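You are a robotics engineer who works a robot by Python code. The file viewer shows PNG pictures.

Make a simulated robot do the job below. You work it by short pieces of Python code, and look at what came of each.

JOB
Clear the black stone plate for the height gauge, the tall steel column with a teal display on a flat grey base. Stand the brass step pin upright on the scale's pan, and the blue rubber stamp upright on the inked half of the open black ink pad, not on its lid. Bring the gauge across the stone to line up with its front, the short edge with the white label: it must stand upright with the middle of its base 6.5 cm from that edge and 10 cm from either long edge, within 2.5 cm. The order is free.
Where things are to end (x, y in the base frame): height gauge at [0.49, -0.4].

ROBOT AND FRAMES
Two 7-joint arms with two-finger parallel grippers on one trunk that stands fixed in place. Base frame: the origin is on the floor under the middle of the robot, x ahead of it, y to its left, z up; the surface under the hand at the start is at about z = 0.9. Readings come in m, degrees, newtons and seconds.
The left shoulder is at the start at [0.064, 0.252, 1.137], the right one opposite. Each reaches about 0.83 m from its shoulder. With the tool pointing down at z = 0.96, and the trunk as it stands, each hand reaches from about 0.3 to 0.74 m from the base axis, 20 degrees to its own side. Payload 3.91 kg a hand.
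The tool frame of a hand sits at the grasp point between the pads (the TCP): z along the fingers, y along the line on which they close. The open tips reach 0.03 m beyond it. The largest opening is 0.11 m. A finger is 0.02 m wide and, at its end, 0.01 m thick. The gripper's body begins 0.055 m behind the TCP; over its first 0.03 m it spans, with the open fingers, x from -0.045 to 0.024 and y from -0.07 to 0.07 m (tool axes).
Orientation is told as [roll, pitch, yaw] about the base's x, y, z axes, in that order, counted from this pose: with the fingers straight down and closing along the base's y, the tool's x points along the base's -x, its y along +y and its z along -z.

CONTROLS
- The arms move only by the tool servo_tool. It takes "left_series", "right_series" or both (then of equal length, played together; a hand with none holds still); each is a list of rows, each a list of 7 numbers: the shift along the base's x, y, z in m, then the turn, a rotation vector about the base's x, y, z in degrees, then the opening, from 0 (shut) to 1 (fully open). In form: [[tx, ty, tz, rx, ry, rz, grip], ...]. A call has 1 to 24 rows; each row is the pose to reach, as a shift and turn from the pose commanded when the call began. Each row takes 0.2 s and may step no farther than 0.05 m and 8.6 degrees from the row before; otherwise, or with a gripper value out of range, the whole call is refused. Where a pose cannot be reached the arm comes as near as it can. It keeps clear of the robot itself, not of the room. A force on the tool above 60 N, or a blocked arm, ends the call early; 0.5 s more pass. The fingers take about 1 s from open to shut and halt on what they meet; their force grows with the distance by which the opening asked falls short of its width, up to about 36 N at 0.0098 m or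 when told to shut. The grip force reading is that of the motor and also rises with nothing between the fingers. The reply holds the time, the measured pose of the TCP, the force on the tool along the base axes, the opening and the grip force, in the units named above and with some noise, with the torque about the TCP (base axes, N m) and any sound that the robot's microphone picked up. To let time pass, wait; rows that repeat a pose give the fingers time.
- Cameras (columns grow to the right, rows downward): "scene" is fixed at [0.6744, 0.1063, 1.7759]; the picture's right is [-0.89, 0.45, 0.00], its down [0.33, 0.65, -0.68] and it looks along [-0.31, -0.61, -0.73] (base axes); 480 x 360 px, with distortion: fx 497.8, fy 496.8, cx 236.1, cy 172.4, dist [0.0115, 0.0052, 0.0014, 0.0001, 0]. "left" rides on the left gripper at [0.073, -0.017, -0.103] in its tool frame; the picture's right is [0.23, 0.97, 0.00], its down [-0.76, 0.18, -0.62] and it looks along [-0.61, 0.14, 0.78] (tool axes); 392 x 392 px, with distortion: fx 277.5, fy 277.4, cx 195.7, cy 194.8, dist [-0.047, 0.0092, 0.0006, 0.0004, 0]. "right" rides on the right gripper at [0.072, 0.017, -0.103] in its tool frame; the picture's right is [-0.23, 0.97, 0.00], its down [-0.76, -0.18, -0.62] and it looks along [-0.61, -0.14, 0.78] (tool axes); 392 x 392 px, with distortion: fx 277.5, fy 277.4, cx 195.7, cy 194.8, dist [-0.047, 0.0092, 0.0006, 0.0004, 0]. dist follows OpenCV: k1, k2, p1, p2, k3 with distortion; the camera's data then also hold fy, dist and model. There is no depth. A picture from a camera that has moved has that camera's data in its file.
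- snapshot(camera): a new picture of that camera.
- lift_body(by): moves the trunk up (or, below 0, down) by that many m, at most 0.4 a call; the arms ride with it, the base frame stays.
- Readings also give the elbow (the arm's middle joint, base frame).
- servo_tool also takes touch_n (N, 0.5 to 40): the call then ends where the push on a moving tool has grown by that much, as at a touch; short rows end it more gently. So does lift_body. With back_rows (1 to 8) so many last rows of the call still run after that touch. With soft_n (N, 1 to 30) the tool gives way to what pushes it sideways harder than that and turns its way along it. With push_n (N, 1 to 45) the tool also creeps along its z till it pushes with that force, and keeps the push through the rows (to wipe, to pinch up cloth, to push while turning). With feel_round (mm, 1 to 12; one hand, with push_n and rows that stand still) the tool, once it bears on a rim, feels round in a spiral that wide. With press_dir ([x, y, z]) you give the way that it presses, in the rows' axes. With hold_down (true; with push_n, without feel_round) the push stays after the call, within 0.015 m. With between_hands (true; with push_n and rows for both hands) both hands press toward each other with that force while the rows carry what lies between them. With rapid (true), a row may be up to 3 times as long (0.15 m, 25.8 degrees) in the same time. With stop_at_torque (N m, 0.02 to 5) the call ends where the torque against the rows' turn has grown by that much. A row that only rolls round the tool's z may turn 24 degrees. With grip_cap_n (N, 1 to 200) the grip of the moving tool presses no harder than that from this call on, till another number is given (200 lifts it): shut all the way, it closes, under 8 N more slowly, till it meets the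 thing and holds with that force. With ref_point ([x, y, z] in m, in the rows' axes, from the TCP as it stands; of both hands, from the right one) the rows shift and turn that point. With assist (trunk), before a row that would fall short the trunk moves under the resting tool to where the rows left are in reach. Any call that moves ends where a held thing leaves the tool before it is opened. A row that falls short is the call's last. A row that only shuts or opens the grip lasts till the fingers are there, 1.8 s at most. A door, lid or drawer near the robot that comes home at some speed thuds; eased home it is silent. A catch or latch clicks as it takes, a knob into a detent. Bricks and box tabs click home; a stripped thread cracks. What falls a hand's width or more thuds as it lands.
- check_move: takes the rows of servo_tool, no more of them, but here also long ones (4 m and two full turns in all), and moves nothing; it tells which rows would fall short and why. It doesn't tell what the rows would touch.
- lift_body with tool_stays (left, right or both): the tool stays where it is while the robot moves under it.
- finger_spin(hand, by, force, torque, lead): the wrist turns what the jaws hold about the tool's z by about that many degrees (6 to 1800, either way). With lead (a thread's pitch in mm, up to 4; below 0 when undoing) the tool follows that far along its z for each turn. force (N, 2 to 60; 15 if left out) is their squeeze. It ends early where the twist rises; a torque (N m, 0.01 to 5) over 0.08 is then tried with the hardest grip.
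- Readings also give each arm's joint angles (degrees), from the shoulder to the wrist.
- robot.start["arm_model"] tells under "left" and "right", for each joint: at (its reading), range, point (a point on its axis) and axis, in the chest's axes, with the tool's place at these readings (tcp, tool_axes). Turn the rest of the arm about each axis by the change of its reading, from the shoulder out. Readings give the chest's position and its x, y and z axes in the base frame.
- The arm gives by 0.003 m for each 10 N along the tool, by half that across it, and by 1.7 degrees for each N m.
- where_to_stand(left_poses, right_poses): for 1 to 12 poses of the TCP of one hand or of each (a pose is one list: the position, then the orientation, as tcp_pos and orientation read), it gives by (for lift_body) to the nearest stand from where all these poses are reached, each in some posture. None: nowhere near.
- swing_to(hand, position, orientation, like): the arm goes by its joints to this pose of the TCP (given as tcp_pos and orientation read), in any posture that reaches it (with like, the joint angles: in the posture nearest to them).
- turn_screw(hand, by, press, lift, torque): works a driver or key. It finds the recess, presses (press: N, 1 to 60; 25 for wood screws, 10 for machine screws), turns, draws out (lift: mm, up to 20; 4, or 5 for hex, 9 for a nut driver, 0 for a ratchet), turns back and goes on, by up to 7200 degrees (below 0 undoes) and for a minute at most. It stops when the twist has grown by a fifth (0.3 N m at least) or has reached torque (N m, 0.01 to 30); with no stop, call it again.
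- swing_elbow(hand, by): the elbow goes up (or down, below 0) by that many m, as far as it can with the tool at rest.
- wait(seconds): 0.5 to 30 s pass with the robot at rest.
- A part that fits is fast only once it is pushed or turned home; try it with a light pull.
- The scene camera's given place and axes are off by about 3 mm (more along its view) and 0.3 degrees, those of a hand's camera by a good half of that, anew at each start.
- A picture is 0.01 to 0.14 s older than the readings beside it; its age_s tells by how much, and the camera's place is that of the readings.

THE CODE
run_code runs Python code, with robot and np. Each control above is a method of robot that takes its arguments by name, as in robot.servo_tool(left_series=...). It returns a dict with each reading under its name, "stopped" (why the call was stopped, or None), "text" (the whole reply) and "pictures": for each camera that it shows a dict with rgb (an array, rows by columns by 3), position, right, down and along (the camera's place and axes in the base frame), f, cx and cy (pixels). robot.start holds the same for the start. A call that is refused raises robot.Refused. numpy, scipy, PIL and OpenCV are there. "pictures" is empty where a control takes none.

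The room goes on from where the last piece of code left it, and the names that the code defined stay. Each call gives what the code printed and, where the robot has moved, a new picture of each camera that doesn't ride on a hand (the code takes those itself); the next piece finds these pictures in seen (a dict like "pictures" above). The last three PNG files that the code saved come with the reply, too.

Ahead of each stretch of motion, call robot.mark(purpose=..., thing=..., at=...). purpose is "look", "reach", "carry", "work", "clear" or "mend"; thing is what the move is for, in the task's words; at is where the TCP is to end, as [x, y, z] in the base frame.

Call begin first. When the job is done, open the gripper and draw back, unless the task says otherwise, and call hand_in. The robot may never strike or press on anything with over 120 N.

Request:
begin()

```text
The code runs in /workdir/runs/start0.
t: 0.0
left_tcp_pos: [0.3611, -0.0564, 1.3175]
left_orientation: [-0.1, 0.0, 0.1]
left_wrist_force: [-0.2, 0.3, -0.2]
left_moment: [-0.02, 0.0, 0.0]
left_grip_width: 0.11
left_grip_force: 0.0
left_joint angles: [157.6, -2.2, -73.6, 67.4, -54.1, 115.2, -95.9]
left_elbow: [0.3134, 0.2108, 1.3603]
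right_tcp_pos: [0.2132, -0.2978, 1.345]
right_orientation: [0.0, -0.1, 0.1]
right_wrist_force: [0.0, 0.6, -0.8]
right_moment: [0.02, 0.01, -0.02]
right_grip_width: 0.1103
right_grip_force: 0.1
right_joint angles: [43.2, 134.2, 39.7, 107.4, -22.6, 115.2, -135.0]
right_elbow: [0.0159, -0.4798, 1.3791]
trunk travel left (down, up): [-0.4, 0.114]
chest position: [0.0455, 0.0006, 1.1464]
chest axes: [[0.8926, 0.0004, -0.4508], [-0.0004, 1.0, 0.0], [0.4508, 0.0002, 0.8926]]
at 0 s; pictures: scene
```

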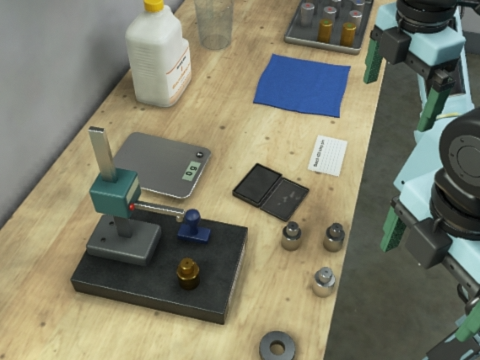

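```python
import cv2, json
from PIL import Image
print({k:(v if k not in('pictures','arm_model','text') else '...') for k,v in robot.start.items()})
print(robot.start['arm_model'])
def save(p,name,scale=1,crop=None):
    im=p['rgb'] if isinstance(p,dict) else p
    if crop: 
        x0,y0,x1,y1=crop; im=im[y0:y1,x0:x1]
    im=cv2.resize(np.ascontiguousarray(im),None,fx=scale,fy=scale,interpolation=cv2.INTER_CUBIC)
    Image.fromarray(im).save(name)
S0=robot.start['pictures']['scene']
print({k:v for k,v in S0.items() if k!='rgb'})
save(S0,'s0.png',3)
L=robot.snapshot(camera='left')['pictures']['left']
R=robot.snapshot(camera='right')['pictures']['right']
print({k:v for k,v in L.items() if k!='rgb'})
print({k:v for k,v in R.items() if k!='rgb'})
save(L,'l0.png',2.5);save(R,'r0.png',2.5)
```

```text
{'stopped': None, 'text': '...', 't': 0.0, 'left_tcp_pos': [0.3611, -0.0564, 1.3175], 'left_orientation': [-0.1, 0.0, 0.1], 'left_wrist_force': [-0.2, 0.3, -0.2], 'left_moment': [-0.02, 0.0, 0.0], 'left_grip_width': 0.11, 'left_grip_force': 0.0, 'left_joint angles': [157.6, -2.2, -73.6, 67.4, -54.1, 115.2, -95.9], 'left_elbow': [0.3134, 0.2108, 1.3603], 'right_tcp_pos': [0.2132, -0.2978, 1.345], 'right_orientation': [0.0, -0.1, 0.1], 'right_wrist_force': [0.0, 0.6, -0.8], 'right_moment': [0.02, 0.01, -0.02], 'right_grip_width': 0.1103, 'right_grip_force': 0.1, 'right_joint angles': [43.2, 134.2, 39.7, 107.4, -22.6, 115.2, -135.0], 'right_elbow': [0.0159, -0.4798, 1.3791], 'trunk travel left (down, up)': [-0.4, 0.114], 'chest position': [0.0455, 0.0006, 1.1464], 'chest axes': [[0.8926, 0.0004, -0.4508], [-0.0004, 1.0, 0.0], [0.4508, 0.0002, 0.8926]], 'pictures': '...', 'arm_model': '...'}
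{'left': {'at': [157.65, -2.19, -73.62, 67.39, -54.11, 115.16, -95.94], 'range': [[-66.0, 170.0], [-23.0, 147.0], [-147.0, 147.0], [2.0, 144.0], [-164.0, 164.0], [-115.0, 115.0], [-172.0, 172.0]], 'point': [[0.02, 0.182, 0.0], [0.02, 0.252, 0.0], [0.0579, 0.2482, 0.0923], [0.1382, 0.2105, 0.3098], [0.1414, 0.1321, 0.3761], [0.1189, -0.0559, 0.4645], [0.1437, -0.0559, 0.4154]], 'axis': [[0.0, -1.0, 0.0], [-0.9249, 0.0, 0.3803], [-0.38, 0.0382, -0.9242], [0.8832, -0.2819, -0.3749], [0.1076, 0.8997, -0.423], [0.8876, 0.1047, 0.4486], [-0.4512, 0.0009, 0.8924]], 'slides': [False, False, False, False, False, False, False], 'tcp': [0.2046, -0.0561, 0.2949], 'tool_axes': [[-0.8924, -0.0012, -0.4512], [-0.0007, 1.0, -0.0014], [0.4512, -0.0009, -0.8924]]}, 'right': {'at': [43.21, 134.21, 39.74, 107.4, -22.64, 115.16, -135.03], 'range': [[-66.0, 170.0], [-23.0, 147.0], [-147.0, 147.0], [2.0, 144.0], [-164.0, 164.0], [-115.0, 115.0], [-172.0, 172.0]], 'point': [[0.02, -0.182, 0.0], [0.02, -0.252, 0.0], [-0.0277, -0.3236, 0.0507], [-0.1315, -0.4772, 0.1949], [-0.1058, -0.4308, 0.283], [-0.0268, -0.2972, 0.4228], [-0.0019, -0.2971, 0.3737]], 'axis': [[0.0, -1.0, 0.0], [-0.7288, 0.0, -0.6847], [-0.4774, -0.7168, 0.5082], [-0.8434, 0.5361, -0.0361], [0.3781, 0.6398, 0.6691], [-0.6314, 0.7068, -0.319], [0.452, 0.0012, -0.892]], 'slides': [False, False, False, False, False, False, False], 'tcp': [0.0591, -0.2969, 0.2533], 'tool_axes': [[-0.892, -0.001, -0.4521], [-0.0015, 1.0, 0.0006], [0.452, 0.0012, -0.892]]}}
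{'position': array([0.6744, 0.1063, 1.7759]), 'right': array([-0.894 ,  0.4481,  0.    ]), 'down': array([ 0.3269,  0.6522, -0.6839]), 'along': array([-0.3065, -0.6114, -0.7295]), 'f': 497.8, 'cx': 236.1, 'cy': 172.4, 'fy': 496.8, 'dist': array([0.0115, 0.0052, 0.0014, 0.0001, 0.    ]), 'model': 'radial', 'age_s': 0.055}
{'position': array([ 0.2893, -0.0734,  1.4196]), 'right': array([-0.2296,  0.9733, -0.0013]), 'down': array([0.7607, 0.1803, 0.6237]), 'along': array([ 0.6072,  0.1422, -0.7817]), 'f': 277.5, 'cx': 195.7, 'cy': 194.8, 'fy': 277.4, 'dist': array([-0.047 ,  0.0092,  0.0006,  0.0004,  0.    ]), 'model': 'radial', 'age_s': 0.045}
{'position': array([ 0.1403, -0.2797,  1.4475]), 'right': array([0.2253, 0.9743, 0.002 ]), 'down': array([ 0.7608, -0.1773,  0.6243]), 'along': array([ 0.6086, -0.1391, -0.7812]), 'f': 277.5, 'cx': 195.7, 'cy': 194.8, 'fy': 277.4, 'dist': array([-0.047 ,  0.0092,  0.0006,  0.0004,  0.    ]), 'model': 'radial', 'age_s': 0.028}
at 0 s; pictures: s0.png, l0.png, r0.png
```

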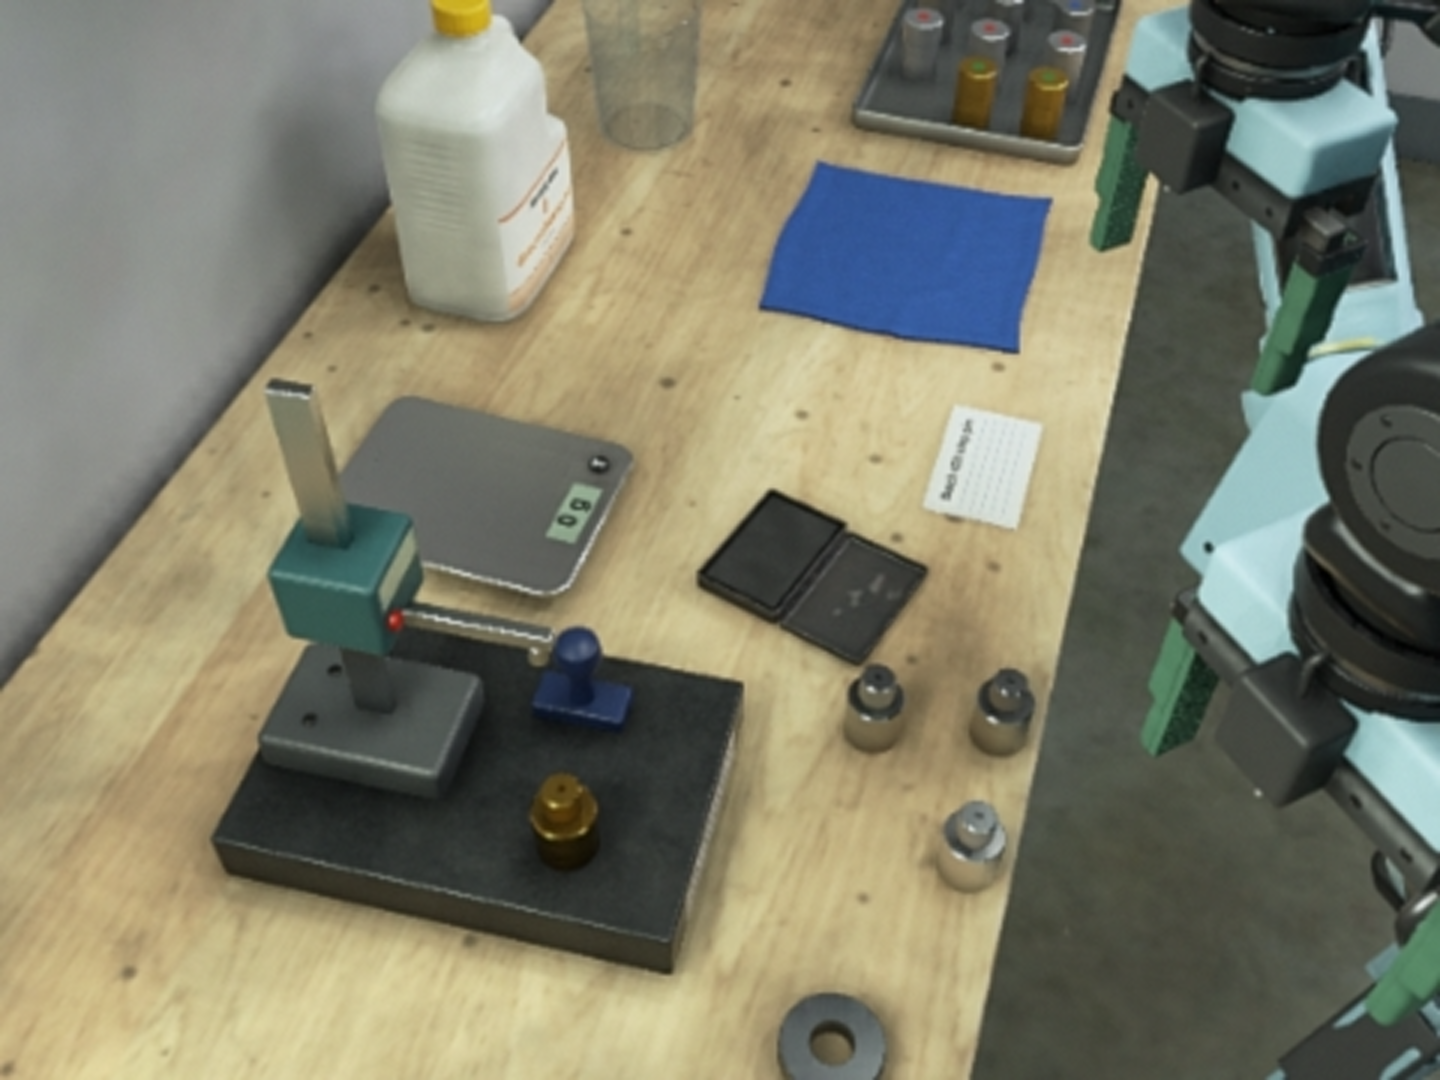

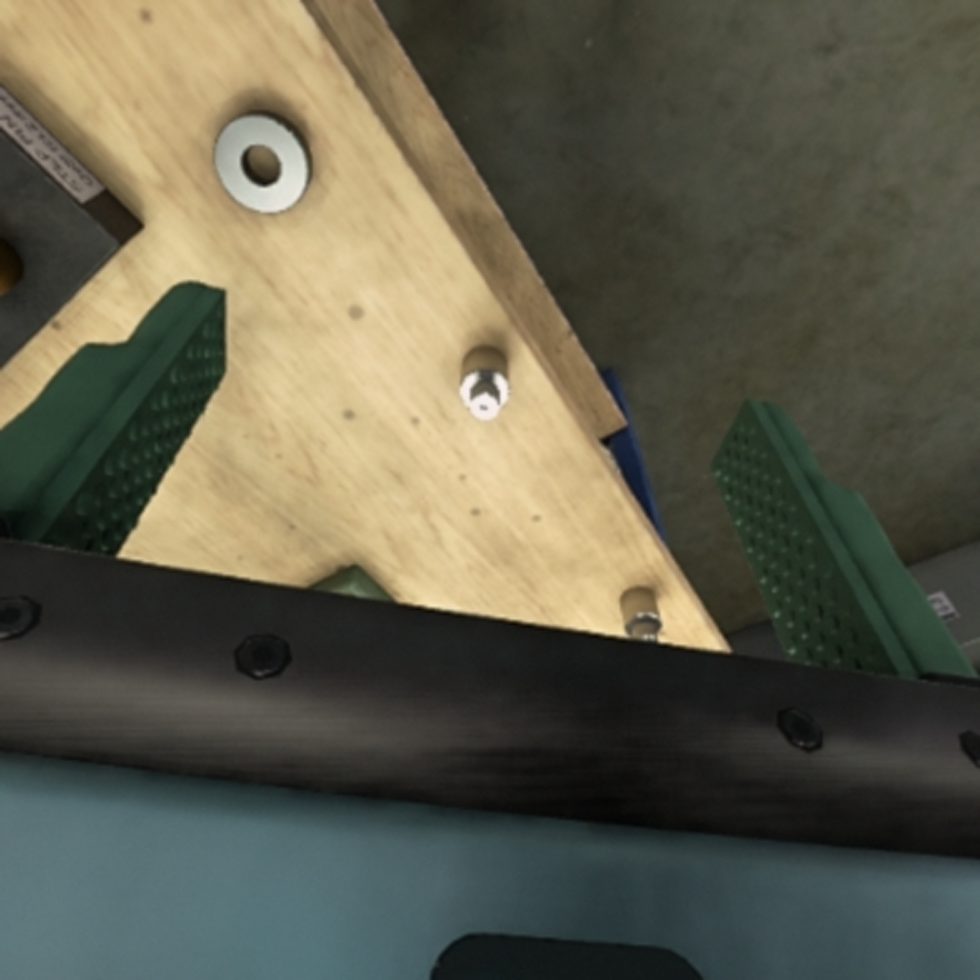

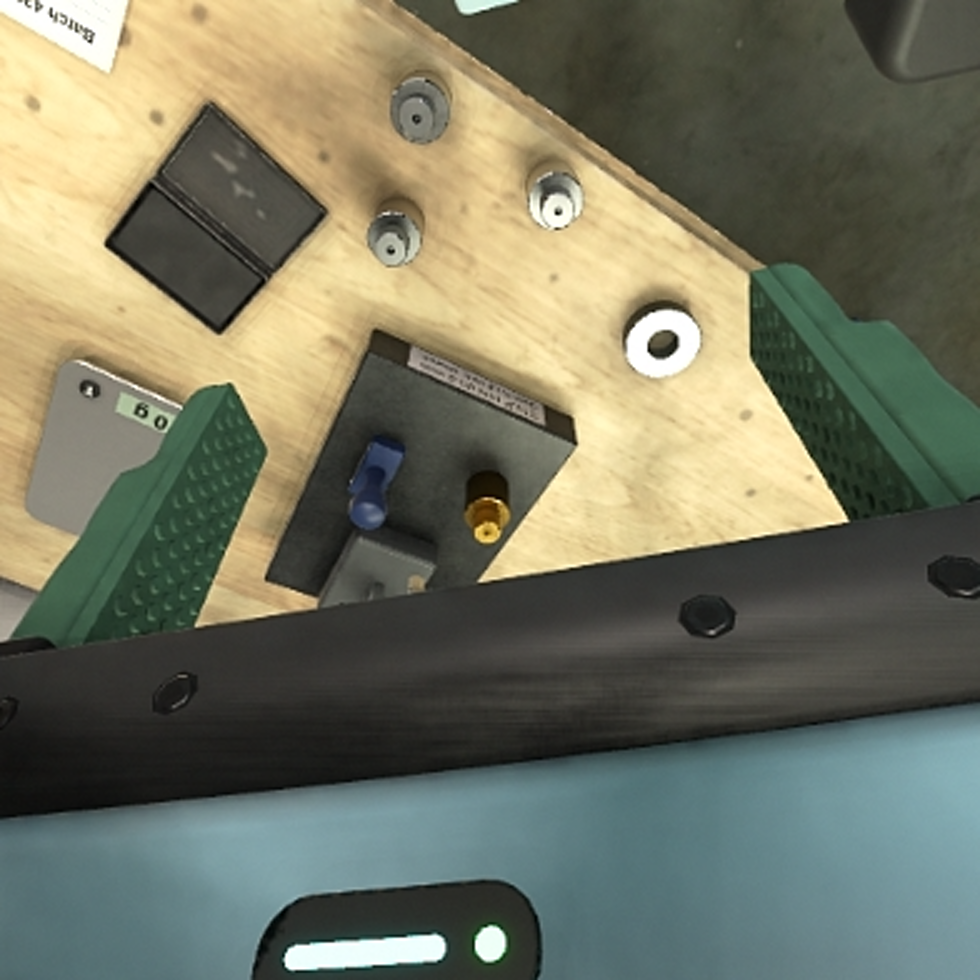

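```python
def K(p): return np.array([[p['f'],0,p['cx']],[0,p.get('fy',p['f']),p['cy']],[0,0,1.]])
def Rm(p): return np.array([p['right'],p['down'],p['along']])
def ray(p,uv):
    n=cv2.undistortPoints(np.array([[uv]],float),K(p),np.array(p['dist'],float))[0,0]
    d=Rm(p).T@np.array([n[0],n[1],1.]); return np.array(p['position']),d/np.linalg.norm(d)
def onz(p,uv,z):
    o,d=ray(p,uv); return o+d*(z-o[2])/d[2]
def proj(p,X):
    X=np.atleast_2d(np.array(X,float))
    c=(X-p['position'])@Rm(p).T
    uv,_=cv2.projectPoints(c,np.zeros(3),np.zeros(3),K(p),np.array(p['dist'],float))
    return uv[:,0]
def tri(*obs):
    A=np.zeros((3,3));b=np.zeros(3);rs=[]
    for p,uv in obs:
        o,d=ray(p,uv);M=np.eye(3)-np.outer(d,d);A+=M;b+=M@o;rs.append((o,M))
    X=np.linalg.solve(A,b)
    return X,[round(float(np.linalg.norm(M@(X-o))),4) for o,M in rs]
def zoom(p,crop,scale,name,pts=None,step=10):
    x0,y0,x1,y1=crop
    im=cv2.resize(np.ascontiguousarray(p['rgb'][y0:y1,x0:x1]),None,fx=scale,fy=scale,interpolation=cv2.INTER_CUBIC)
    f=lambda u,v:(int(round((u-x0+.5)*scale-.5)),int(round((v-y0+.5)*scale-.5)))
    for u in range((x0//step+1)*step,x1,step):
        a=f(u,y0)[0];cv2.line(im,(a,0),(a,8),(255,0,0),1);cv2.putText(im,str(u),(a-10,20),0,.35,(255,0,0),1)
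    for v in range((y0//step+1)*step,y1,step):
        a=f(x0,v)[1];cv2.line(im,(0,a),(8,a),(255,0,0),1);cv2.putText(im,str(v),(10,a+4),0,.35,(255,0,0),1)
    if pts is not None:
        for u,v in pts: cv2.circle(im,f(u,v),2,(255,0,255),-1)
    Image.fromarray(im).save(name)
np.set_printoptions(precision=4,suppress=True)
zoom(S0,(60,115,260,335),5,'a.png')
zoom(S0,(220,150,360,310),7,'b.png')
zoom(R,(0,30,250,260),4,'c.png')
```

```text
at 0 s; pictures: a.png, b.png, c.png
```

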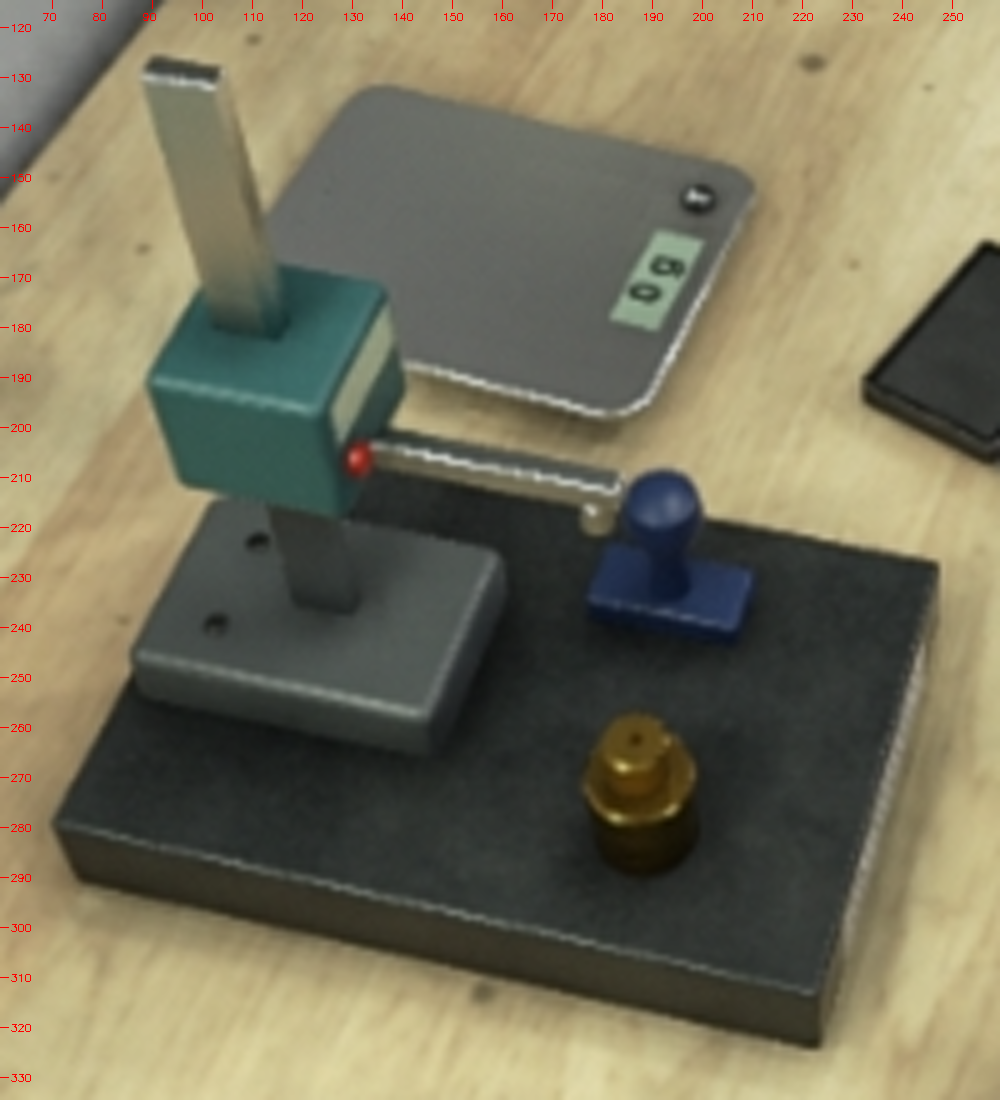

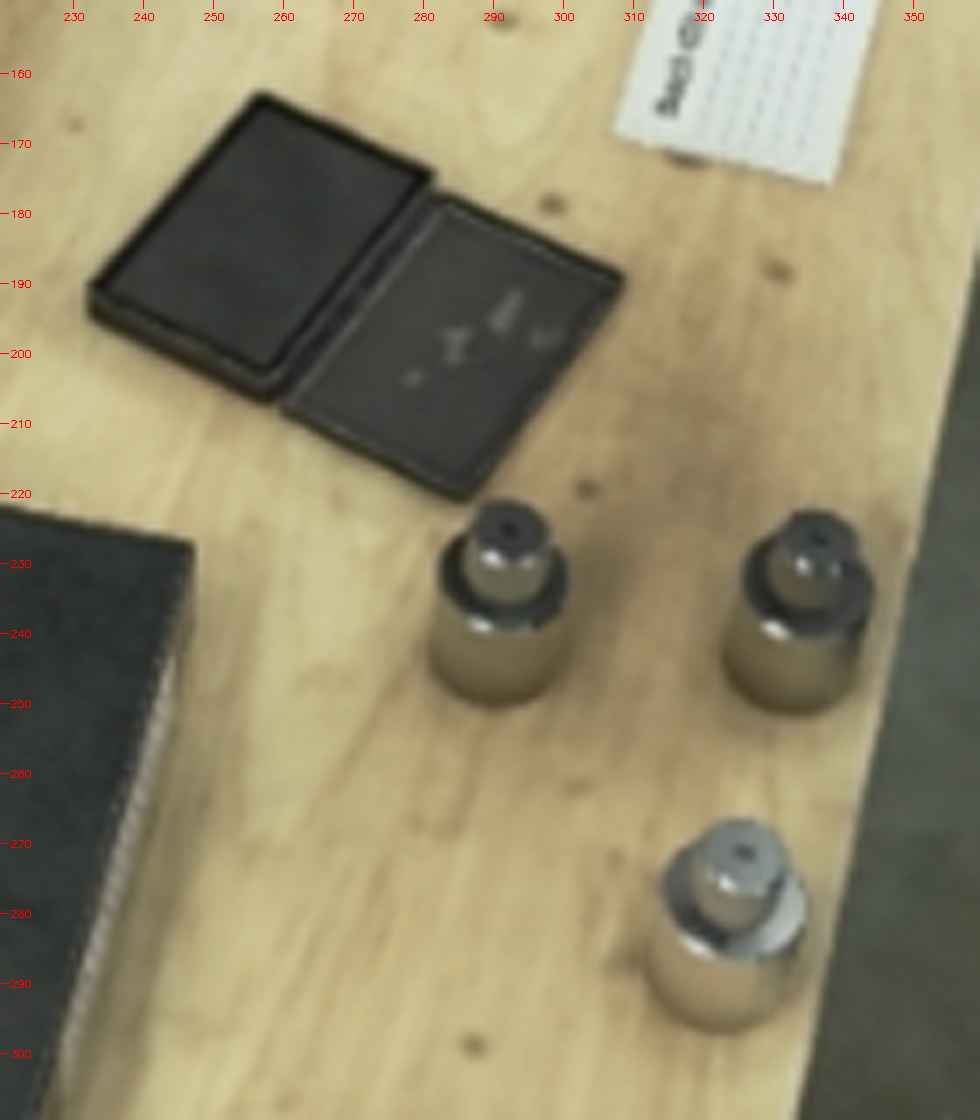

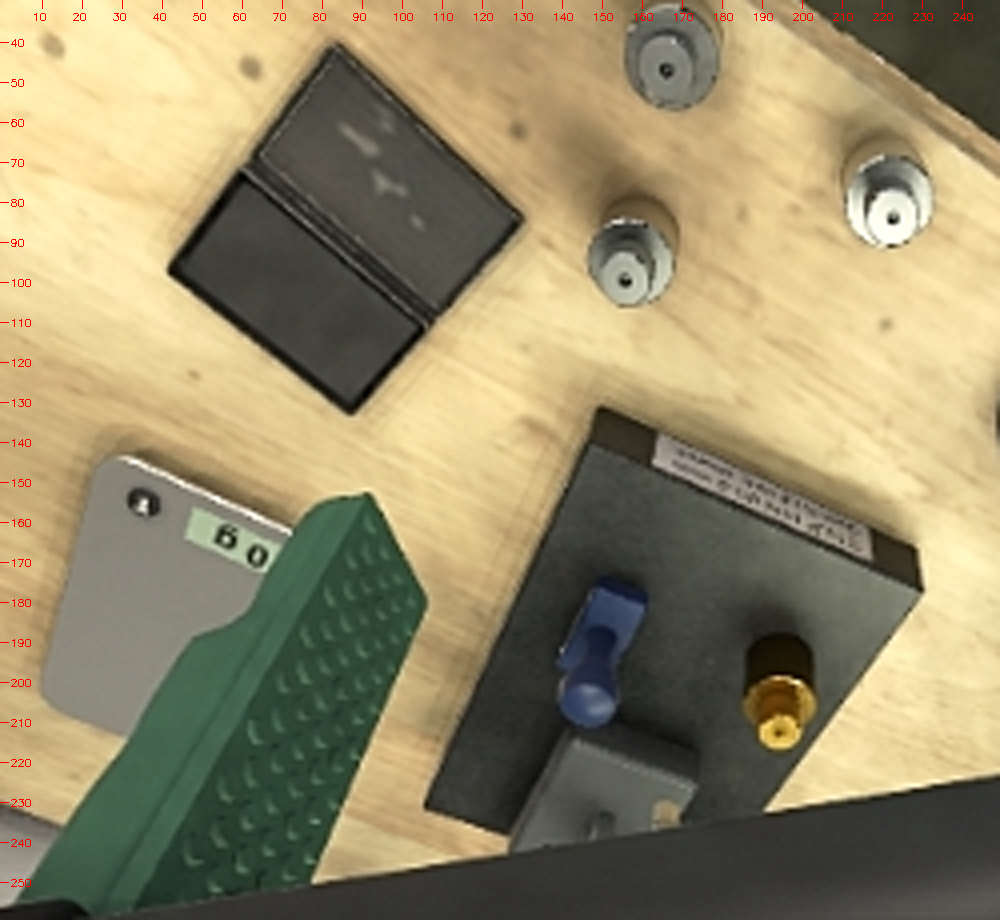

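```python
pairs={'stoneFR':((247,227.3),(146.5,140.5)),'stoneFL':((223.2,313),(230,176.8)),'stoneFLb':((223,323.8),(228.3,166)),
'pin':((186.6,262.2),(194.3,212.3)),'sp1':((292.2,225.3),(155.7,99.6)),'sp2':((336.4,226.5),(166,47)),'sp3':((325.8,271.2),(222.5,83.6)),
'padA':((256.8,162.6),(41.3,97)),'padB':((232,190.7),(87.3,132.8)),'padC':((281.6,174.4),(60,71.5)),'padD':((257.8,204),(106.5,110.5)),
'lid1':((309,189.3),(83.3,39.7)),'lid2':((285.5,221),(130.5,83.7)),
'btn':((199,154),(35.3,154.8)),'knob':((192,216.3),(146.7,204)),'spot':((303.4,219.3),(129,62)),'spot2':((298.3,178.7),(62,46.3)),'spot3':((287.2,298.8),(220.7,110.5)),
'disp':((191,170.6),(60,165))}
T={}
for k,(a,b) in pairs.items():
    T[k],e=tri((S0,a),(R,b));print(k,T[k],e)
```

```text
stoneFR [ 0.3746 -0.4368  0.9453] [0.003, 0.003]
stoneFL [ 0.5013 -0.2863  0.9448] [0.0027, 0.0027]
stoneFLb [ 0.5017 -0.2867  0.9012] [0.0036, 0.0036]
pin [ 0.5308 -0.3746  1.0082] [0.0032, 0.0032]
sp1 [ 0.2949 -0.3899  0.9604] [0.0034, 0.0034]
sp2 [ 0.2168 -0.3469  0.9621] [0.0028, 0.0028]
sp3 [ 0.294  -0.2692  0.9609] [0.0028, 0.0028]
padA [ 0.2518 -0.6192  0.9116] [0.0044, 0.0044]
padB [ 0.3448 -0.5659  0.9105] [0.0046, 0.0046]
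padC [ 0.2177 -0.5582  0.9122] [0.0044, 0.0044]
padD [ 0.3095 -0.5061  0.9088] [0.0044, 0.0044]
lid1 [ 0.1804 -0.4944  0.9052] [0.0046, 0.0046]
lid2 [ 0.2735 -0.4424  0.8996] [0.0047, 0.0047]
btn [ 0.3658 -0.7066  0.9123] [0.0055, 0.0055]
knob [ 0.4821 -0.4642  1.0121] [0.0028, 0.0028]
spot [ 0.2354 -0.4302  0.8989] [0.0039, 0.0039]
spot2 [ 0.1811 -0.5399  0.8974] [0.0044, 0.0044]
spot3 [ 0.3666 -0.2802  0.897 ] [0.0028, 0.0028]
disp [ 0.4045 -0.6663  0.9102] [0.005, 0.005]
at 0 s; pictures: none, as the robot has not moved
```

```python
print('tip',tri((S0,(178.5,218.3)),(R,(166,232))))
print('baseFR',tri((S0,(160,225.5)),(R,(142.5,214.5))))
print('baseFL',tri((S0,(145,258.5)),(R,(172.5,224))))
print('stoneBL',onz(S0,(70.3,279),.945),'stoneBR',onz(R,(105.5,231),.945))
for k,uv in {'bFLb':(145,265.5),'bBLb':(87,254)}.items(): print(k,onz(S0,uv,.945))
for z in (0.965,0.97,0.975):
  print(z,[onz(S0,uv,z) for uv in [(145,258.5),(86,246),(160.5,225),(103,214),(124,235)]])
print('scale',[onz(S0,uv,.915) for uv in [(133,130),(212.5,149.5),(187,199.5),(140,188)]])
zoom(R,(120,165,220,250),10,'c.png')
zoom(S0,(165,200,225,295),10,'b.png')
```

```text
tip (array([ 0.519 , -0.4297,  1.0657]), [0.0036, 0.0036])
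baseFR (array([ 0.5393, -0.4997,  0.9749]), [0.0026, 0.0026])
baseFL (array([ 0.5913, -0.443 ,  0.9683]), [0.0031, 0.0031])
stoneBL [ 0.7318 -0.4827  0.945 ] stoneBR [ 0.596 -0.625  0.945]
bFLb [ 0.595  -0.4473  0.945 ]
bBLb [ 0.6886 -0.5242  0.945 ]
0.965 [array([ 0.5916, -0.4489,  0.965 ]), array([ 0.6851, -0.5283,  0.965 ]), array([ 0.5366, -0.511 ,  0.965 ]), array([ 0.6327, -0.5912,  0.965 ]), array([ 0.6105, -0.5203,  0.965 ])]
0.97 [array([ 0.5922, -0.4455,  0.97  ]), array([ 0.685 , -0.5244,  0.97  ]), array([ 0.5375, -0.5072,  0.97  ]), array([ 0.633 , -0.5869,  0.97  ]), array([ 0.6109, -0.5164,  0.97  ])]
0.975 [array([ 0.5927, -0.442 ,  0.975 ]), array([ 0.6849, -0.5204,  0.975 ]), array([ 0.5383, -0.5034,  0.975 ]), array([ 0.6332, -0.5826,  0.975 ]), array([ 0.6113, -0.5126,  0.975 ])]
scale [array([ 0.4829, -0.8685,  0.915 ]), array([ 0.33  , -0.7111,  0.915 ]), array([ 0.4493, -0.5898,  0.915 ]), array([ 0.5325, -0.6703,  0.915 ])]
at 0 s; pictures: c.png, b.png
```

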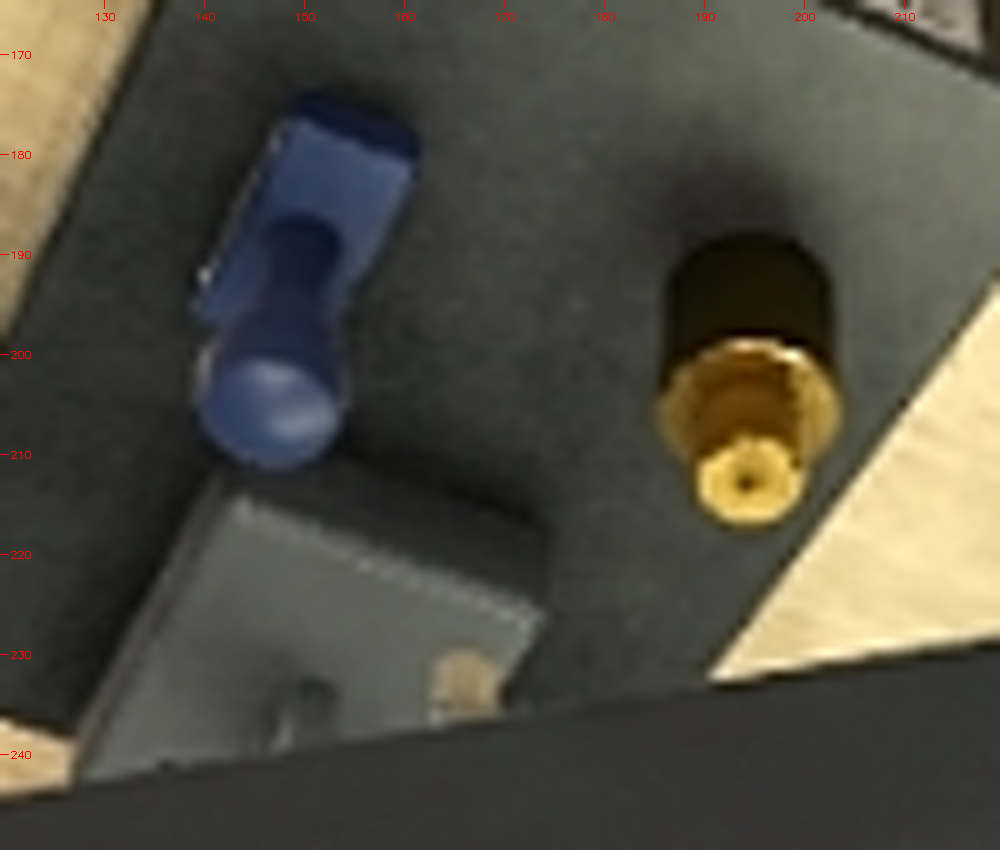

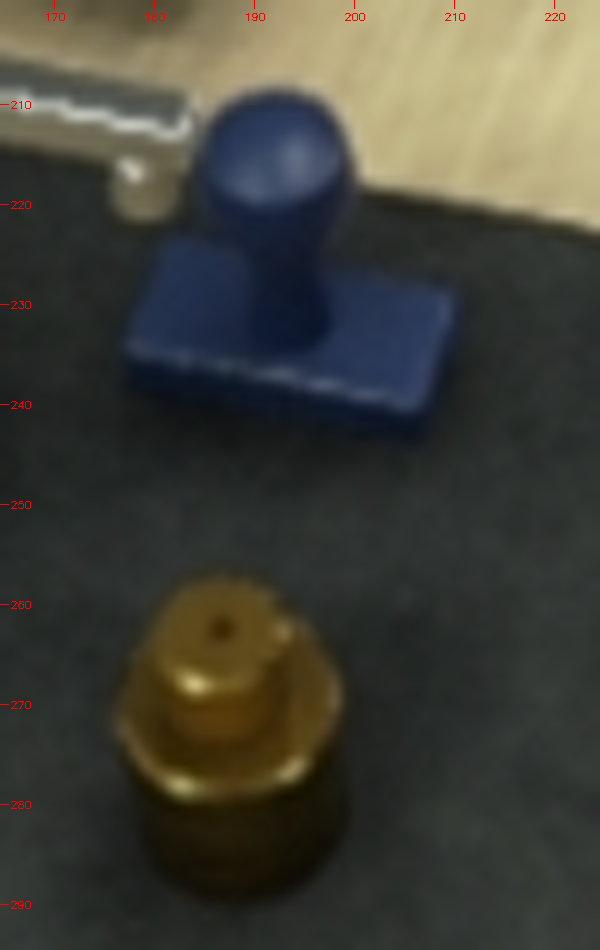

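```python
from scipy.spatial.transform import Rotation as Rot, Slerp
F=np.array([0.438,-0.3616,0]);U=np.array([0.765,-0.644,0]);V=np.array([0.644,0.765,0]);Z=np.array([0,0,1.])
def st(X): X=np.array(X); return np.array([(X-F)@U,(X-F)@V,X[2]])
def ws(u,v,z): return F+u*U+v*V+z*Z
def onv(p,uv,v):
    o,d=ray(p,uv); t=(v-(o-F)@V)/(d@V); return o+t*d
for k,uv,v in [('coltopB',(88.3,130),0.002),('coltopF',(102.7,131.7),0.002),('colhead',(108,181),0.002),('colbaseB',(117.5,235),0.002),('colbaseF',(129.5,237),0.002),
  ('armtip',(183.5,212.5),0.001),('armroot',(134,204),0.001),('ball',(178.5,218.3),-0.004),
  ('headTB',(89,190.5),0.025),('headTF',(123.5,197),0.025),('headBF',(128,218),0.025),('headTFR',(137,172),-0.033),('red',(131,206.5),0.025)]:
    print(k,st(onv(S0,uv,v)))
for uv in [(145,258.5),(86,246),(160.5,225),(103,214)]: print(st(onz(S0,uv,.97)))
for uv in [(247,227.3),(223.2,313),(70.3,279)]: print('stone',st(onz(S0,uv,.945)))
for uv in [(177,234.5),(206.5,240),(210.5,228.7),(181,223)]: print('stamp',st(onz(S0,uv,.96)))
for uv in [(148,176),(161.5,181),(138.5,195.5)]: print('stampR',st(onz(R,uv,.96)))
R0=np.array([[-1,0,0],[0,1,0],[0,0,-1.]])
def ori(head,tilt): return Rot.from_euler('xyz',[0,-tilt,head],degrees=True)
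print(ori(0,30).apply([0,0,-1]))
def pose(p,head,tilt): return [float(x) for x in p]+[0,-tilt,head]
for nm,ps in {'stamp':pose([.482,-.464,1.015],25,30),'pad':pose([.281,-.562,.98],-85,30),'pin':pose([.531,-.375,.98],-55,35),'scale':pose([.475,-.74,.95],-55,35),'gauge':pose([.611,-.513,1.17],-40,55),'gauge2':pose([.488,-.403,1.17],-40,55)}.items():
    print(nm,robot.where_to_stand(right_poses=[ps])['text'])
```

```text
coltopB [0.2373 0.002  1.2565]
coltopF [0.213  0.002  1.2581]
colhead [0.2278 0.002  1.1407]
colbaseB [0.2401 0.002  0.9796]
colbaseF [0.2149 0.002  0.9811]
armtip [0.0963 0.001  1.0909]
armroot [0.189  0.001  1.0882]
ball [ 0.1094 -0.004   1.0642]
headTB [0.2538 0.025  1.1345]
headTF [0.191  0.025  1.1345]
headBF [0.1927 0.025  1.0765]
headTFR [ 0.189  -0.033   1.1366]
red [0.1812 0.025  1.112 ]
[0.1719 0.0351 0.97  ]
[0.2938 0.0346 0.97  ]
[ 0.1699 -0.0474  0.97  ]
[ 0.2942 -0.0468  0.97  ]
stone [ 0.0026 -0.1007  0.945 ]
stone [0.0024 0.0971 0.945 ]
stone [0.3027 0.0965 0.945 ]
stamp [ 0.1333 -0.0394  0.96  ]
stamp [ 0.0719 -0.0402  0.96  ]
stamp [ 0.0716 -0.069   0.96  ]
stamp [ 0.1343 -0.0689  0.96  ]
stampR [ 0.0664 -0.0651  0.96  ]
stampR [ 0.0655 -0.0343  0.96  ]
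stampR [ 0.1263 -0.065   0.96  ]
[ 0.5    0.    -0.866]
stamp by: 0.0
pad by: 0.0
pin by: 0.0
scale by: -0.1
gauge by: 0.0
gauge2 by: 0.0
at 0 s; pictures: scene
```

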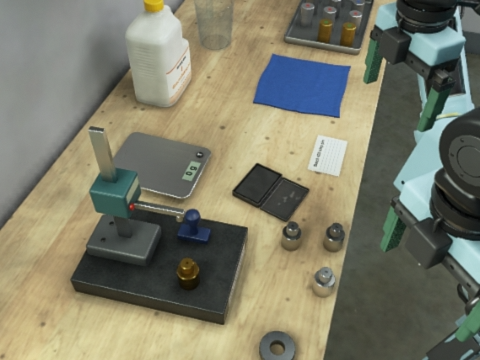

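```python
for tilt in (25,35,45,55):
  for p in ([.466,-.729,.955],[.475,-.74,.955],[.48,-.745,.955]):
    print(tilt,p,[robot.where_to_stand(right_poses=[pose(p,h,tilt)])['text'] for h in (-70,-55,-40)])
am=robot.start['arm_model']['right']
def fk(q,chest_p,chest_ax):
    M=np.eye(4);pts=[]
    for i in range(7):
        a=np.array(am['axis'][i]);p=np.array(am['point'][i])
        pts.append(M[:3,:3]@p+M[:3,3])
        r=Rot.from_rotvec(a/np.linalg.norm(a)*np.radians(q[i]-am['at'][i])).as_matrix()
        Tm=np.eye(4);Tm[:3,:3]=r;Tm[:3,3]=p-r@p;M=M@Tm
    C=np.array(chest_ax).T
    tcp=C@(M[:3,:3]@np.array(am['tcp'])+M[:3,3])+chest_p
    ax=C@M[:3,:3]@np.array(am['tool_axes']).T
    return tcp,ax,[C@p+chest_p for p in pts]
cp=np.array(robot.start['chest position']);ca=robot.start['chest axes']
print(fk(am['at'],cp,ca))
```

```text
25 [0.466, -0.729, 0.955] ['by: 0.0', 'by: 0.0', 'by: 0.0']
25 [0.475, -0.74, 0.955] ['by: 0.0', 'by: 0.0', 'by: 0.0']
25 [0.48, -0.745, 0.955] ['by: 0.0', 'by: 0.0', 'by: 0.0']
35 [0.466, -0.729, 0.955] ['by: -0.1', 'by: 0.0', 'by: 0.0']
35 [0.475, -0.74, 0.955] ['by: -0.1', 'by: -0.1', 'by: -0.1']
35 [0.48, -0.745, 0.955] ['by: -0.1', 'by: -0.1', 'by: -0.1']
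45 [0.466, -0.729, 0.955] ['by: 0.0', 'by: 0.0', 'by: 0.0']
45 [0.475, -0.74, 0.955] ['by: 0.0', 'by: 0.0', 'by: 0.0']
45 [0.48, -0.745, 0.955] ['by: -0.1', 'by: 0.0', 'by: 0.0']
55 [0.466, -0.729, 0.955] ['by: 0.0', 'by: 0.0', 'by: 0.0']
55 [0.475, -0.74, 0.955] ['by: 0.0', 'by: 0.0', 'by: 0.0']
55 [0.48, -0.745, 0.955] ['by: 0.0', 'by: 0.0', 'by: 0.0']
(array([ 0.2126, -0.2962,  1.3459]), array([[-1.    , -0.0015,  0.0013],
       [-0.0014,  1.    ,  0.0012],
       [-0.0014,  0.0012, -1.    ]]), [array([ 0.0634, -0.1814,  1.1374]), array([ 0.0635, -0.2514,  1.1374]), array([ 0.0438, -0.323 ,  1.2041]), array([ 0.0162, -0.4766,  1.3796]), array([ 0.0788, -0.4302,  1.4467]), array([ 0.2123, -0.2965,  1.5359]), array([ 0.2124, -0.2964,  1.4808])])
at 0 s; pictures: scene
```

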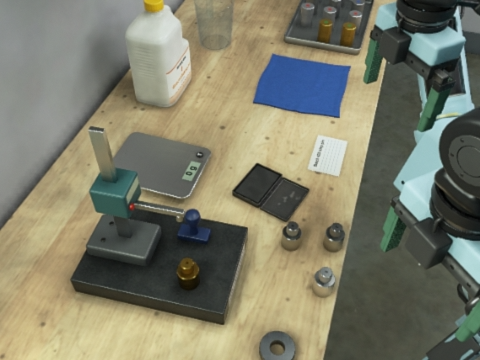

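```python
from scipy.interpolate import CubicSpline, PchipInterpolator
cur={'p':np.array(robot.start['right_tcp_pos']),'R':Rot.from_euler('xyz',robot.start['right_orientation'],degrees=True),'g':1.0}
def row(p,Rr,g,base=None):
    b=base or cur
    return [float(x) for x in np.array(p)-b['p']]+[float(x) for x in (Rr*b['R'].inv()).as_rotvec(degrees=True)]+[float(np.clip(g,0,1))]
def axis(head,tilt): return ori(head,tilt).apply([0,0,-1])
def chk(ws_):
    r=robot.check_move(right_series=[row(p,ori(h,t),1) for p,h,t in ws_]); print(r['text']); return r
stampP=np.array([.482,-.464,1.012]);padP=np.array([.281,-.562,.98]);pinP=np.array([.531,-.375,.98]);scP=np.array([.472,-.735,.952]);gP=np.array([.608,-.507,1.18])
plan=[(stampP-.1*axis(25,30),25,30),(stampP,25,30),(stampP-.04*axis(25,30),25,30),([.38,-.53,1.05],-30,30),(padP+.04*Z,-85,30),(padP,-85,30),(padP-.08*axis(-85,30),-85,30),
(pinP-.1*axis(-55,35),-55,35),(pinP,-55,35),(pinP-.06*axis(-55,35),-55,35),([.42,-.5,1.04],-55,35),(scP+.04*Z,-55,35),(scP,-55,35),(scP-.08*axis(-55,35),-55,35),
(gP-.12*axis(-40,60),-40,60),(gP,-40,60),(gP-.165*U,-40,60)]
r=chk(plan)
```

```text
right hand would fall short: row 1, 2, 3, 4, 8 (row 1: joint 7 at its end (1 is at the shoulder); short by 0.054 m and 6.0 degrees; another posture of the arm reaches the last pose; with assist the robot looks for a place from which the rows are in reach)
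at 0 s; pictures: scene
```

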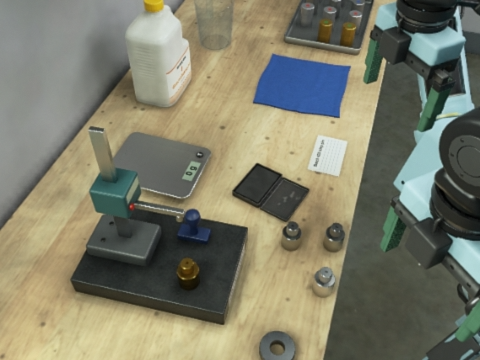

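```python
from scipy.optimize import least_squares
lo,hi=np.array(am['range']).T
def toolM(Rr): return Rr.as_matrix()@R0
def ik(p,Rr,q0,w=0.002,elz=None):
    Tm=toolM(Rr)
    def f(q):
        t,a,pts=fk(q,cp,ca)
        r=list((t-p)*100)+list(Rot.from_matrix(a@Tm.T).as_rotvec()*20)+list((q-q0)*w)
        if elz is not None: r.append((pts[3][2]-elz)*20)
        return r
    s=least_squares(f,np.clip(q0,lo+.01,hi-.01),bounds=(lo,hi))
    t,a,pts=fk(s.x,cp,ca)
    return s.x,np.linalg.norm(t-p),np.degrees(Rot.from_matrix(a@Tm.T).magnitude()),pts[3]
np.set_printoptions(precision=3,suppress=True,linewidth=150)
for nm,(p,h,t) in {'stamp25':(stampP,25,30),'stamp0':(stampP,0,30),'stamp-40':(stampP,-40,30),'pad-85':(padP,-85,30),'pin':(pinP,-55,35),'scale':(scP,-55,35),'gauge':(gP,-40,60),'gauge2':(gP-.165*U,-40,60)}.items():
    for elz in (1.3,1.2,1.1,1.0):
        q,e,ea,el=ik(p,ori(h,t),np.array([40,80,0,90,0,50,-100.]),w=0.0002,elz=elz)
        print(nm,q.round(0),round(e,4),round(ea,1),el)
```

```text
stamp25 [  23.  112.   -5.  116.  -82.   43. -172.] 0.0117 7.6 [ 0.102 -0.562  1.256]
stamp25 [  22.   99.    4.  115.  -88.   57. -172.] 0.0113 6.9 [ 0.098 -0.579  1.192]
stamp25 [  61.   87.  -25.  114.  -95.   70. -172.] 0.0122 7.0 [ 0.104 -0.583  1.126]
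stamp25 [  45.   77.   -2.  115. -100.   81. -172.] 0.0143 7.8 [ 0.116 -0.575  1.073]
stamp0 [  20.  121.   -7.  116.  -84.   37. -148.] 0.0 0.0 [ 0.114 -0.539  1.3  ]
stamp0 [  20.  101.    6.  116.  -96.   58. -148.] 0.0 0.0 [ 0.101 -0.577  1.2  ]
stamp0 [  50.   82.  -11.  116. -105.   78. -152.] 0.0 0.0 [ 0.111 -0.58   1.1  ]
stamp0 [  47.   61.    6.  116. -118.   99. -160.] 0.0 0.0 [ 0.147 -0.544  1.   ]
stamp-40 [   6.  123.    9.  118. -101.   59.  -92.] 0.0 0.0 [ 0.156 -0.528  1.3  ]
stamp-40 [ -15.  105.   43.  118. -110.   79.  -98.] 0.0 0.0 [ 0.149 -0.568  1.2  ]
stamp-40 [ -66.  101.  100.  118. -116.   91. -103.] 0.0002 0.0 [ 0.154 -0.573  1.138]
stamp-40 [ -66.  101.  100.  118. -116.   91. -103.] 0.0006 0.1 [ 0.155 -0.573  1.138]
pad-85 [  51.  124.  -44.  135. -107.   71.  -60.] 0.0 0.0 [ 0.016 -0.539  1.3  ]
pad-85 [  85.  112.  -64.  135. -113.   90.  -67.] 0.0 0.0 [-0.013 -0.571  1.2  ]
pad-85 [ 138.  110. -105.  135. -121.  108.  -76.] 0.0 0.0 [-0.013 -0.574  1.1  ]
pad-85 [ 161.  115. -121.  135. -127.  115.  -82.] 0.0024 1.1 [-0.008 -0.565  1.046]
pin [ -19.  139.   30.  112. -103.   68.  -60.] 0.0 0.0 [ 0.271 -0.457  1.3  ]
pin [ -42.  125.   63.  112. -115.   90.  -68.] 0.0 0.0 [ 0.266 -0.51   1.2  ]
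pin [ -66.  122.   93.  112. -125.  102.  -75.] 0.0001 0.0 [ 0.265 -0.518  1.129]
pin [ -66.  122.   93.  112. -125.  102.  -75.] 0.0005 0.1 [ 0.265 -0.518  1.129]
scale [ -10.  134.  -26.   81.  -63.   17. -122.] 0.0 0.0 [ 0.217 -0.499  1.3  ]
scale [   3.  104.    2.   81. -106.   50. -117.] 0.0 0.0 [ 0.124 -0.574  1.2  ]
scale [ -66.   93.   88.   81. -118.   63. -123.] 0.0001 0.0 [ 0.109 -0.582  1.134]
scale [  44.   61.   13.   81. -147.   86. -144.] 0.0 0.0 [ 0.138 -0.547  1.   ]
gauge [  -5.  126.   34.   98. -121.   66.  -96.] 0.0 0.0 [ 0.195 -0.512  1.3  ]
gauge [ -40.  115.   83.   98. -135.   83. -110.] 0.0 0.0 [ 0.217 -0.541  1.2  ]
gauge [ -66.  117.  118.   98. -144.   91. -119.] 0.0001 0.0 [ 0.238 -0.536  1.143]
gauge [ -66.  117.  118.   98. -145.   91. -119.] 0.0005 0.1 [ 0.238 -0.536  1.143]
gauge2 [   4.  120.   40.  130. -119.   90.  -81.] 0.0 0.0 [ 0.155 -0.528  1.3  ]
gauge2 [ -39.  111.   91.  130. -130.  108.  -94.] 0.0 0.0 [ 0.199 -0.55   1.2  ]
gauge2 [ -66.  114.  122.  130. -137.  115. -103.] 0.0018 0.8 [ 0.222 -0.546  1.146]
gauge2 [ -66.  114.  122.  130. -138.  115. -102.] 0.002 0.7 [ 0.222 -0.545  1.146]
at 0 s; pictures: none, as the robot has not moved
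```

```python
def boxpts(x,y,z,s=0.005):
    g=[np.linspace(a,b,max(2,int(abs(b-a)/s)+1)) for a,b in (x,y,z)]
    return np.stack(np.meshgrid(*g),-1).reshape(-1,3)
def handpts(w):
    return np.vstack([boxpts((-.045,.024),(-.07,.07),(-.085,-.055)),boxpts((-.045,.045),(-.07,.07),(-.15,-.085)),boxpts((.047,.097),(-.01,.045),(-.13,-.085)),
      boxpts((-.01,.01),(w/2,w/2+.015),(-.055,.03)),boxpts((-.01,.01),(-w/2-.015,-w/2),(-.055,.03))])
OB={'scriber':((.094,.19),(-.009,.005),(1.056,1.094)),'head':((.18,.256),(-.036,.028),(1.074,1.138)),'col':((.212,.241),(-.011,.004),(.97,1.26)),'base':((.168,.295),(-.048,.037),(.945,.972)),'stone':((0,.303),(-.1,.1),(.9,.945))}
def clear(p,Rr,w,obs=OB):
    P=handpts(w)@toolM(Rr).T+p; Q=np.c_[(P-F)@U,(P-F)@V,P[:,2]];out={}
    for k,b in obs.items():
        b=np.array(b);d=np.maximum(np.maximum(b[:,0]-Q,Q-b[:,1]),0);out[k]=round(float(np.linalg.norm(d,axis=1).min()),3)
    return out
for h in (-20,-10,0,5,10):
  for t in (30,35,40,45): print('stamp',h,t,clear(stampP,ori(h,t),.06))
for h in (-70,-55,-40):
  for t in (25,30,35,40): print('pin',h,t,clear(pinP+[0,0,.003],ori(h,t),.07))
for h in (-85,-95,-105):
  for t in (30,40):
    q,e,ea,el=ik(padP,ori(h,t),np.array([40,110,-30,130,-100,70,-60.]),w=0.0002,elz=1.27);print(h,t,q.round(0),round(e,4),el)
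```

```text
stamp -20 30 {'scriber': 0.0, 'head': 0.069, 'col': 0.099, 'base': 0.046, 'stone': 0.036}
stamp -20 35 {'scriber': 0.004, 'head': 0.075, 'col': 0.098, 'base': 0.046, 'stone': 0.037}
stamp -20 40 {'scriber': 0.01, 'head': 0.081, 'col': 0.096, 'base': 0.045, 'stone': 0.038}
stamp -20 45 {'scriber': 0.016, 'head': 0.087, 'col': 0.095, 'base': 0.046, 'stone': 0.039}
stamp -10 30 {'scriber': 0.005, 'head': 0.065, 'col': 0.093, 'base': 0.041, 'stone': 0.036}
stamp -10 35 {'scriber': 0.011, 'head': 0.071, 'col': 0.092, 'base': 0.041, 'stone': 0.037}
stamp -10 40 {'scriber': 0.017, 'head': 0.077, 'col': 0.09, 'base': 0.041, 'stone': 0.038}
stamp -10 45 {'scriber': 0.023, 'head': 0.084, 'col': 0.089, 'base': 0.041, 'stone': 0.039}
stamp 0 30 {'scriber': 0.011, 'head': 0.059, 'col': 0.087, 'base': 0.036, 'stone': 0.036}
stamp 0 35 {'scriber': 0.017, 'head': 0.065, 'col': 0.086, 'base': 0.035, 'stone': 0.037}
stamp 0 40 {'scriber': 0.023, 'head': 0.071, 'col': 0.084, 'base': 0.036, 'stone': 0.038}
stamp 0 45 {'scriber': 0.029, 'head': 0.078, 'col': 0.083, 'base': 0.036, 'stone': 0.039}
stamp 5 30 {'scriber': 0.014, 'head': 0.055, 'col': 0.084, 'base': 0.032, 'stone': 0.036}
stamp 5 35 {'scriber': 0.02, 'head': 0.061, 'col': 0.082, 'base': 0.032, 'stone': 0.037}
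stamp 5 40 {'scriber': 0.026, 'head': 0.068, 'col': 0.08, 'base': 0.033, 'stone': 0.038}
stamp 5 45 {'scriber': 0.032, 'head': 0.074, 'col': 0.079, 'base': 0.034, 'stone': 0.039}
stamp 10 30 {'scriber': 0.016, 'head': 0.051, 'col': 0.08, 'base': 0.03, 'stone': 0.036}
stamp 10 35 {'scriber': 0.023, 'head': 0.057, 'col': 0.078, 'base': 0.03, 'stone': 0.037}
stamp 10 40 {'scriber': 0.029, 'head': 0.063, 'col': 0.077, 'base': 0.03, 'stone': 0.038}
stamp 10 45 {'scriber': 0.035, 'head': 0.069, 'col': 0.075, 'base': 0.031, 'stone': 0.039}
pin -70 25 {'scriber': 0.018, 'head': 0.083, 'col': 0.116, 'base': 0.061, 'stone': 0.007}
pin -70 30 {'scriber': 0.023, 'head': 0.089, 'col': 0.114, 'base': 0.059, 'stone': 0.007}
pin -70 35 {'scriber': 0.029, 'head': 0.095, 'col': 0.112, 'base': 0.057, 'stone': 0.008}
pin -70 40 {'scriber': 0.036, 'head': 0.101, 'col': 0.111, 'base': 0.056, 'stone': 0.009}
pin -55 25 {'scriber': 0.009, 'head': 0.088, 'col': 0.121, 'base': 0.071, 'stone': 0.007}
pin -55 30 {'scriber': 0.014, 'head': 0.093, 'col': 0.119, 'base': 0.069, 'stone': 0.007}
pin -55 35 {'scriber': 0.02, 'head': 0.099, 'col': 0.117, 'base': 0.068, 'stone': 0.008}
pin -55 40 {'scriber': 0.026, 'head': 0.105, 'col': 0.115, 'base': 0.066, 'stone': 0.009}
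pin -40 25 {'scriber': 0.0, 'head': 0.085, 'col': 0.111, 'base': 0.066, 'stone': 0.007}
pin -40 30 {'scriber': 0.004, 'head': 0.091, 'col': 0.109, 'base': 0.064, 'stone': 0.007}
pin -40 35 {'scriber': 0.009, 'head': 0.097, 'col': 0.107, 'base': 0.063, 'stone': 0.008}
pin -40 40 {'scriber': 0.015, 'head': 0.103, 'col': 0.105, 'base': 0.061, 'stone': 0.009}
-85 30 [  59.  119.  -48.  135. -109.   77.  -62.] 0.0 [ 0.004 -0.552  1.27 ]
-85 40 [  53.  118.  -44.  139. -120.   83.  -52.] 0.0 [ 0.023 -0.555  1.27 ]
-95 30 [  54.  118.  -42.  133. -105.   81.  -53.] 0.0 [ 0.021 -0.555  1.27 ]
-95 40 [  45.  116.  -37.  136. -114.   88.  -45.] 0.0 [ 0.045 -0.558  1.27 ]
-105 30 [  48.  117.  -37.  130. -101.   85.  -45.] 0.0 [ 0.037 -0.557  1.27 ]
-105 40 [  38.  116.  -29.  132. -108.   92.  -38.] 0.0 [ 0.065 -0.558  1.27 ]
at 0 s; pictures: none, as the robot has not moved
```

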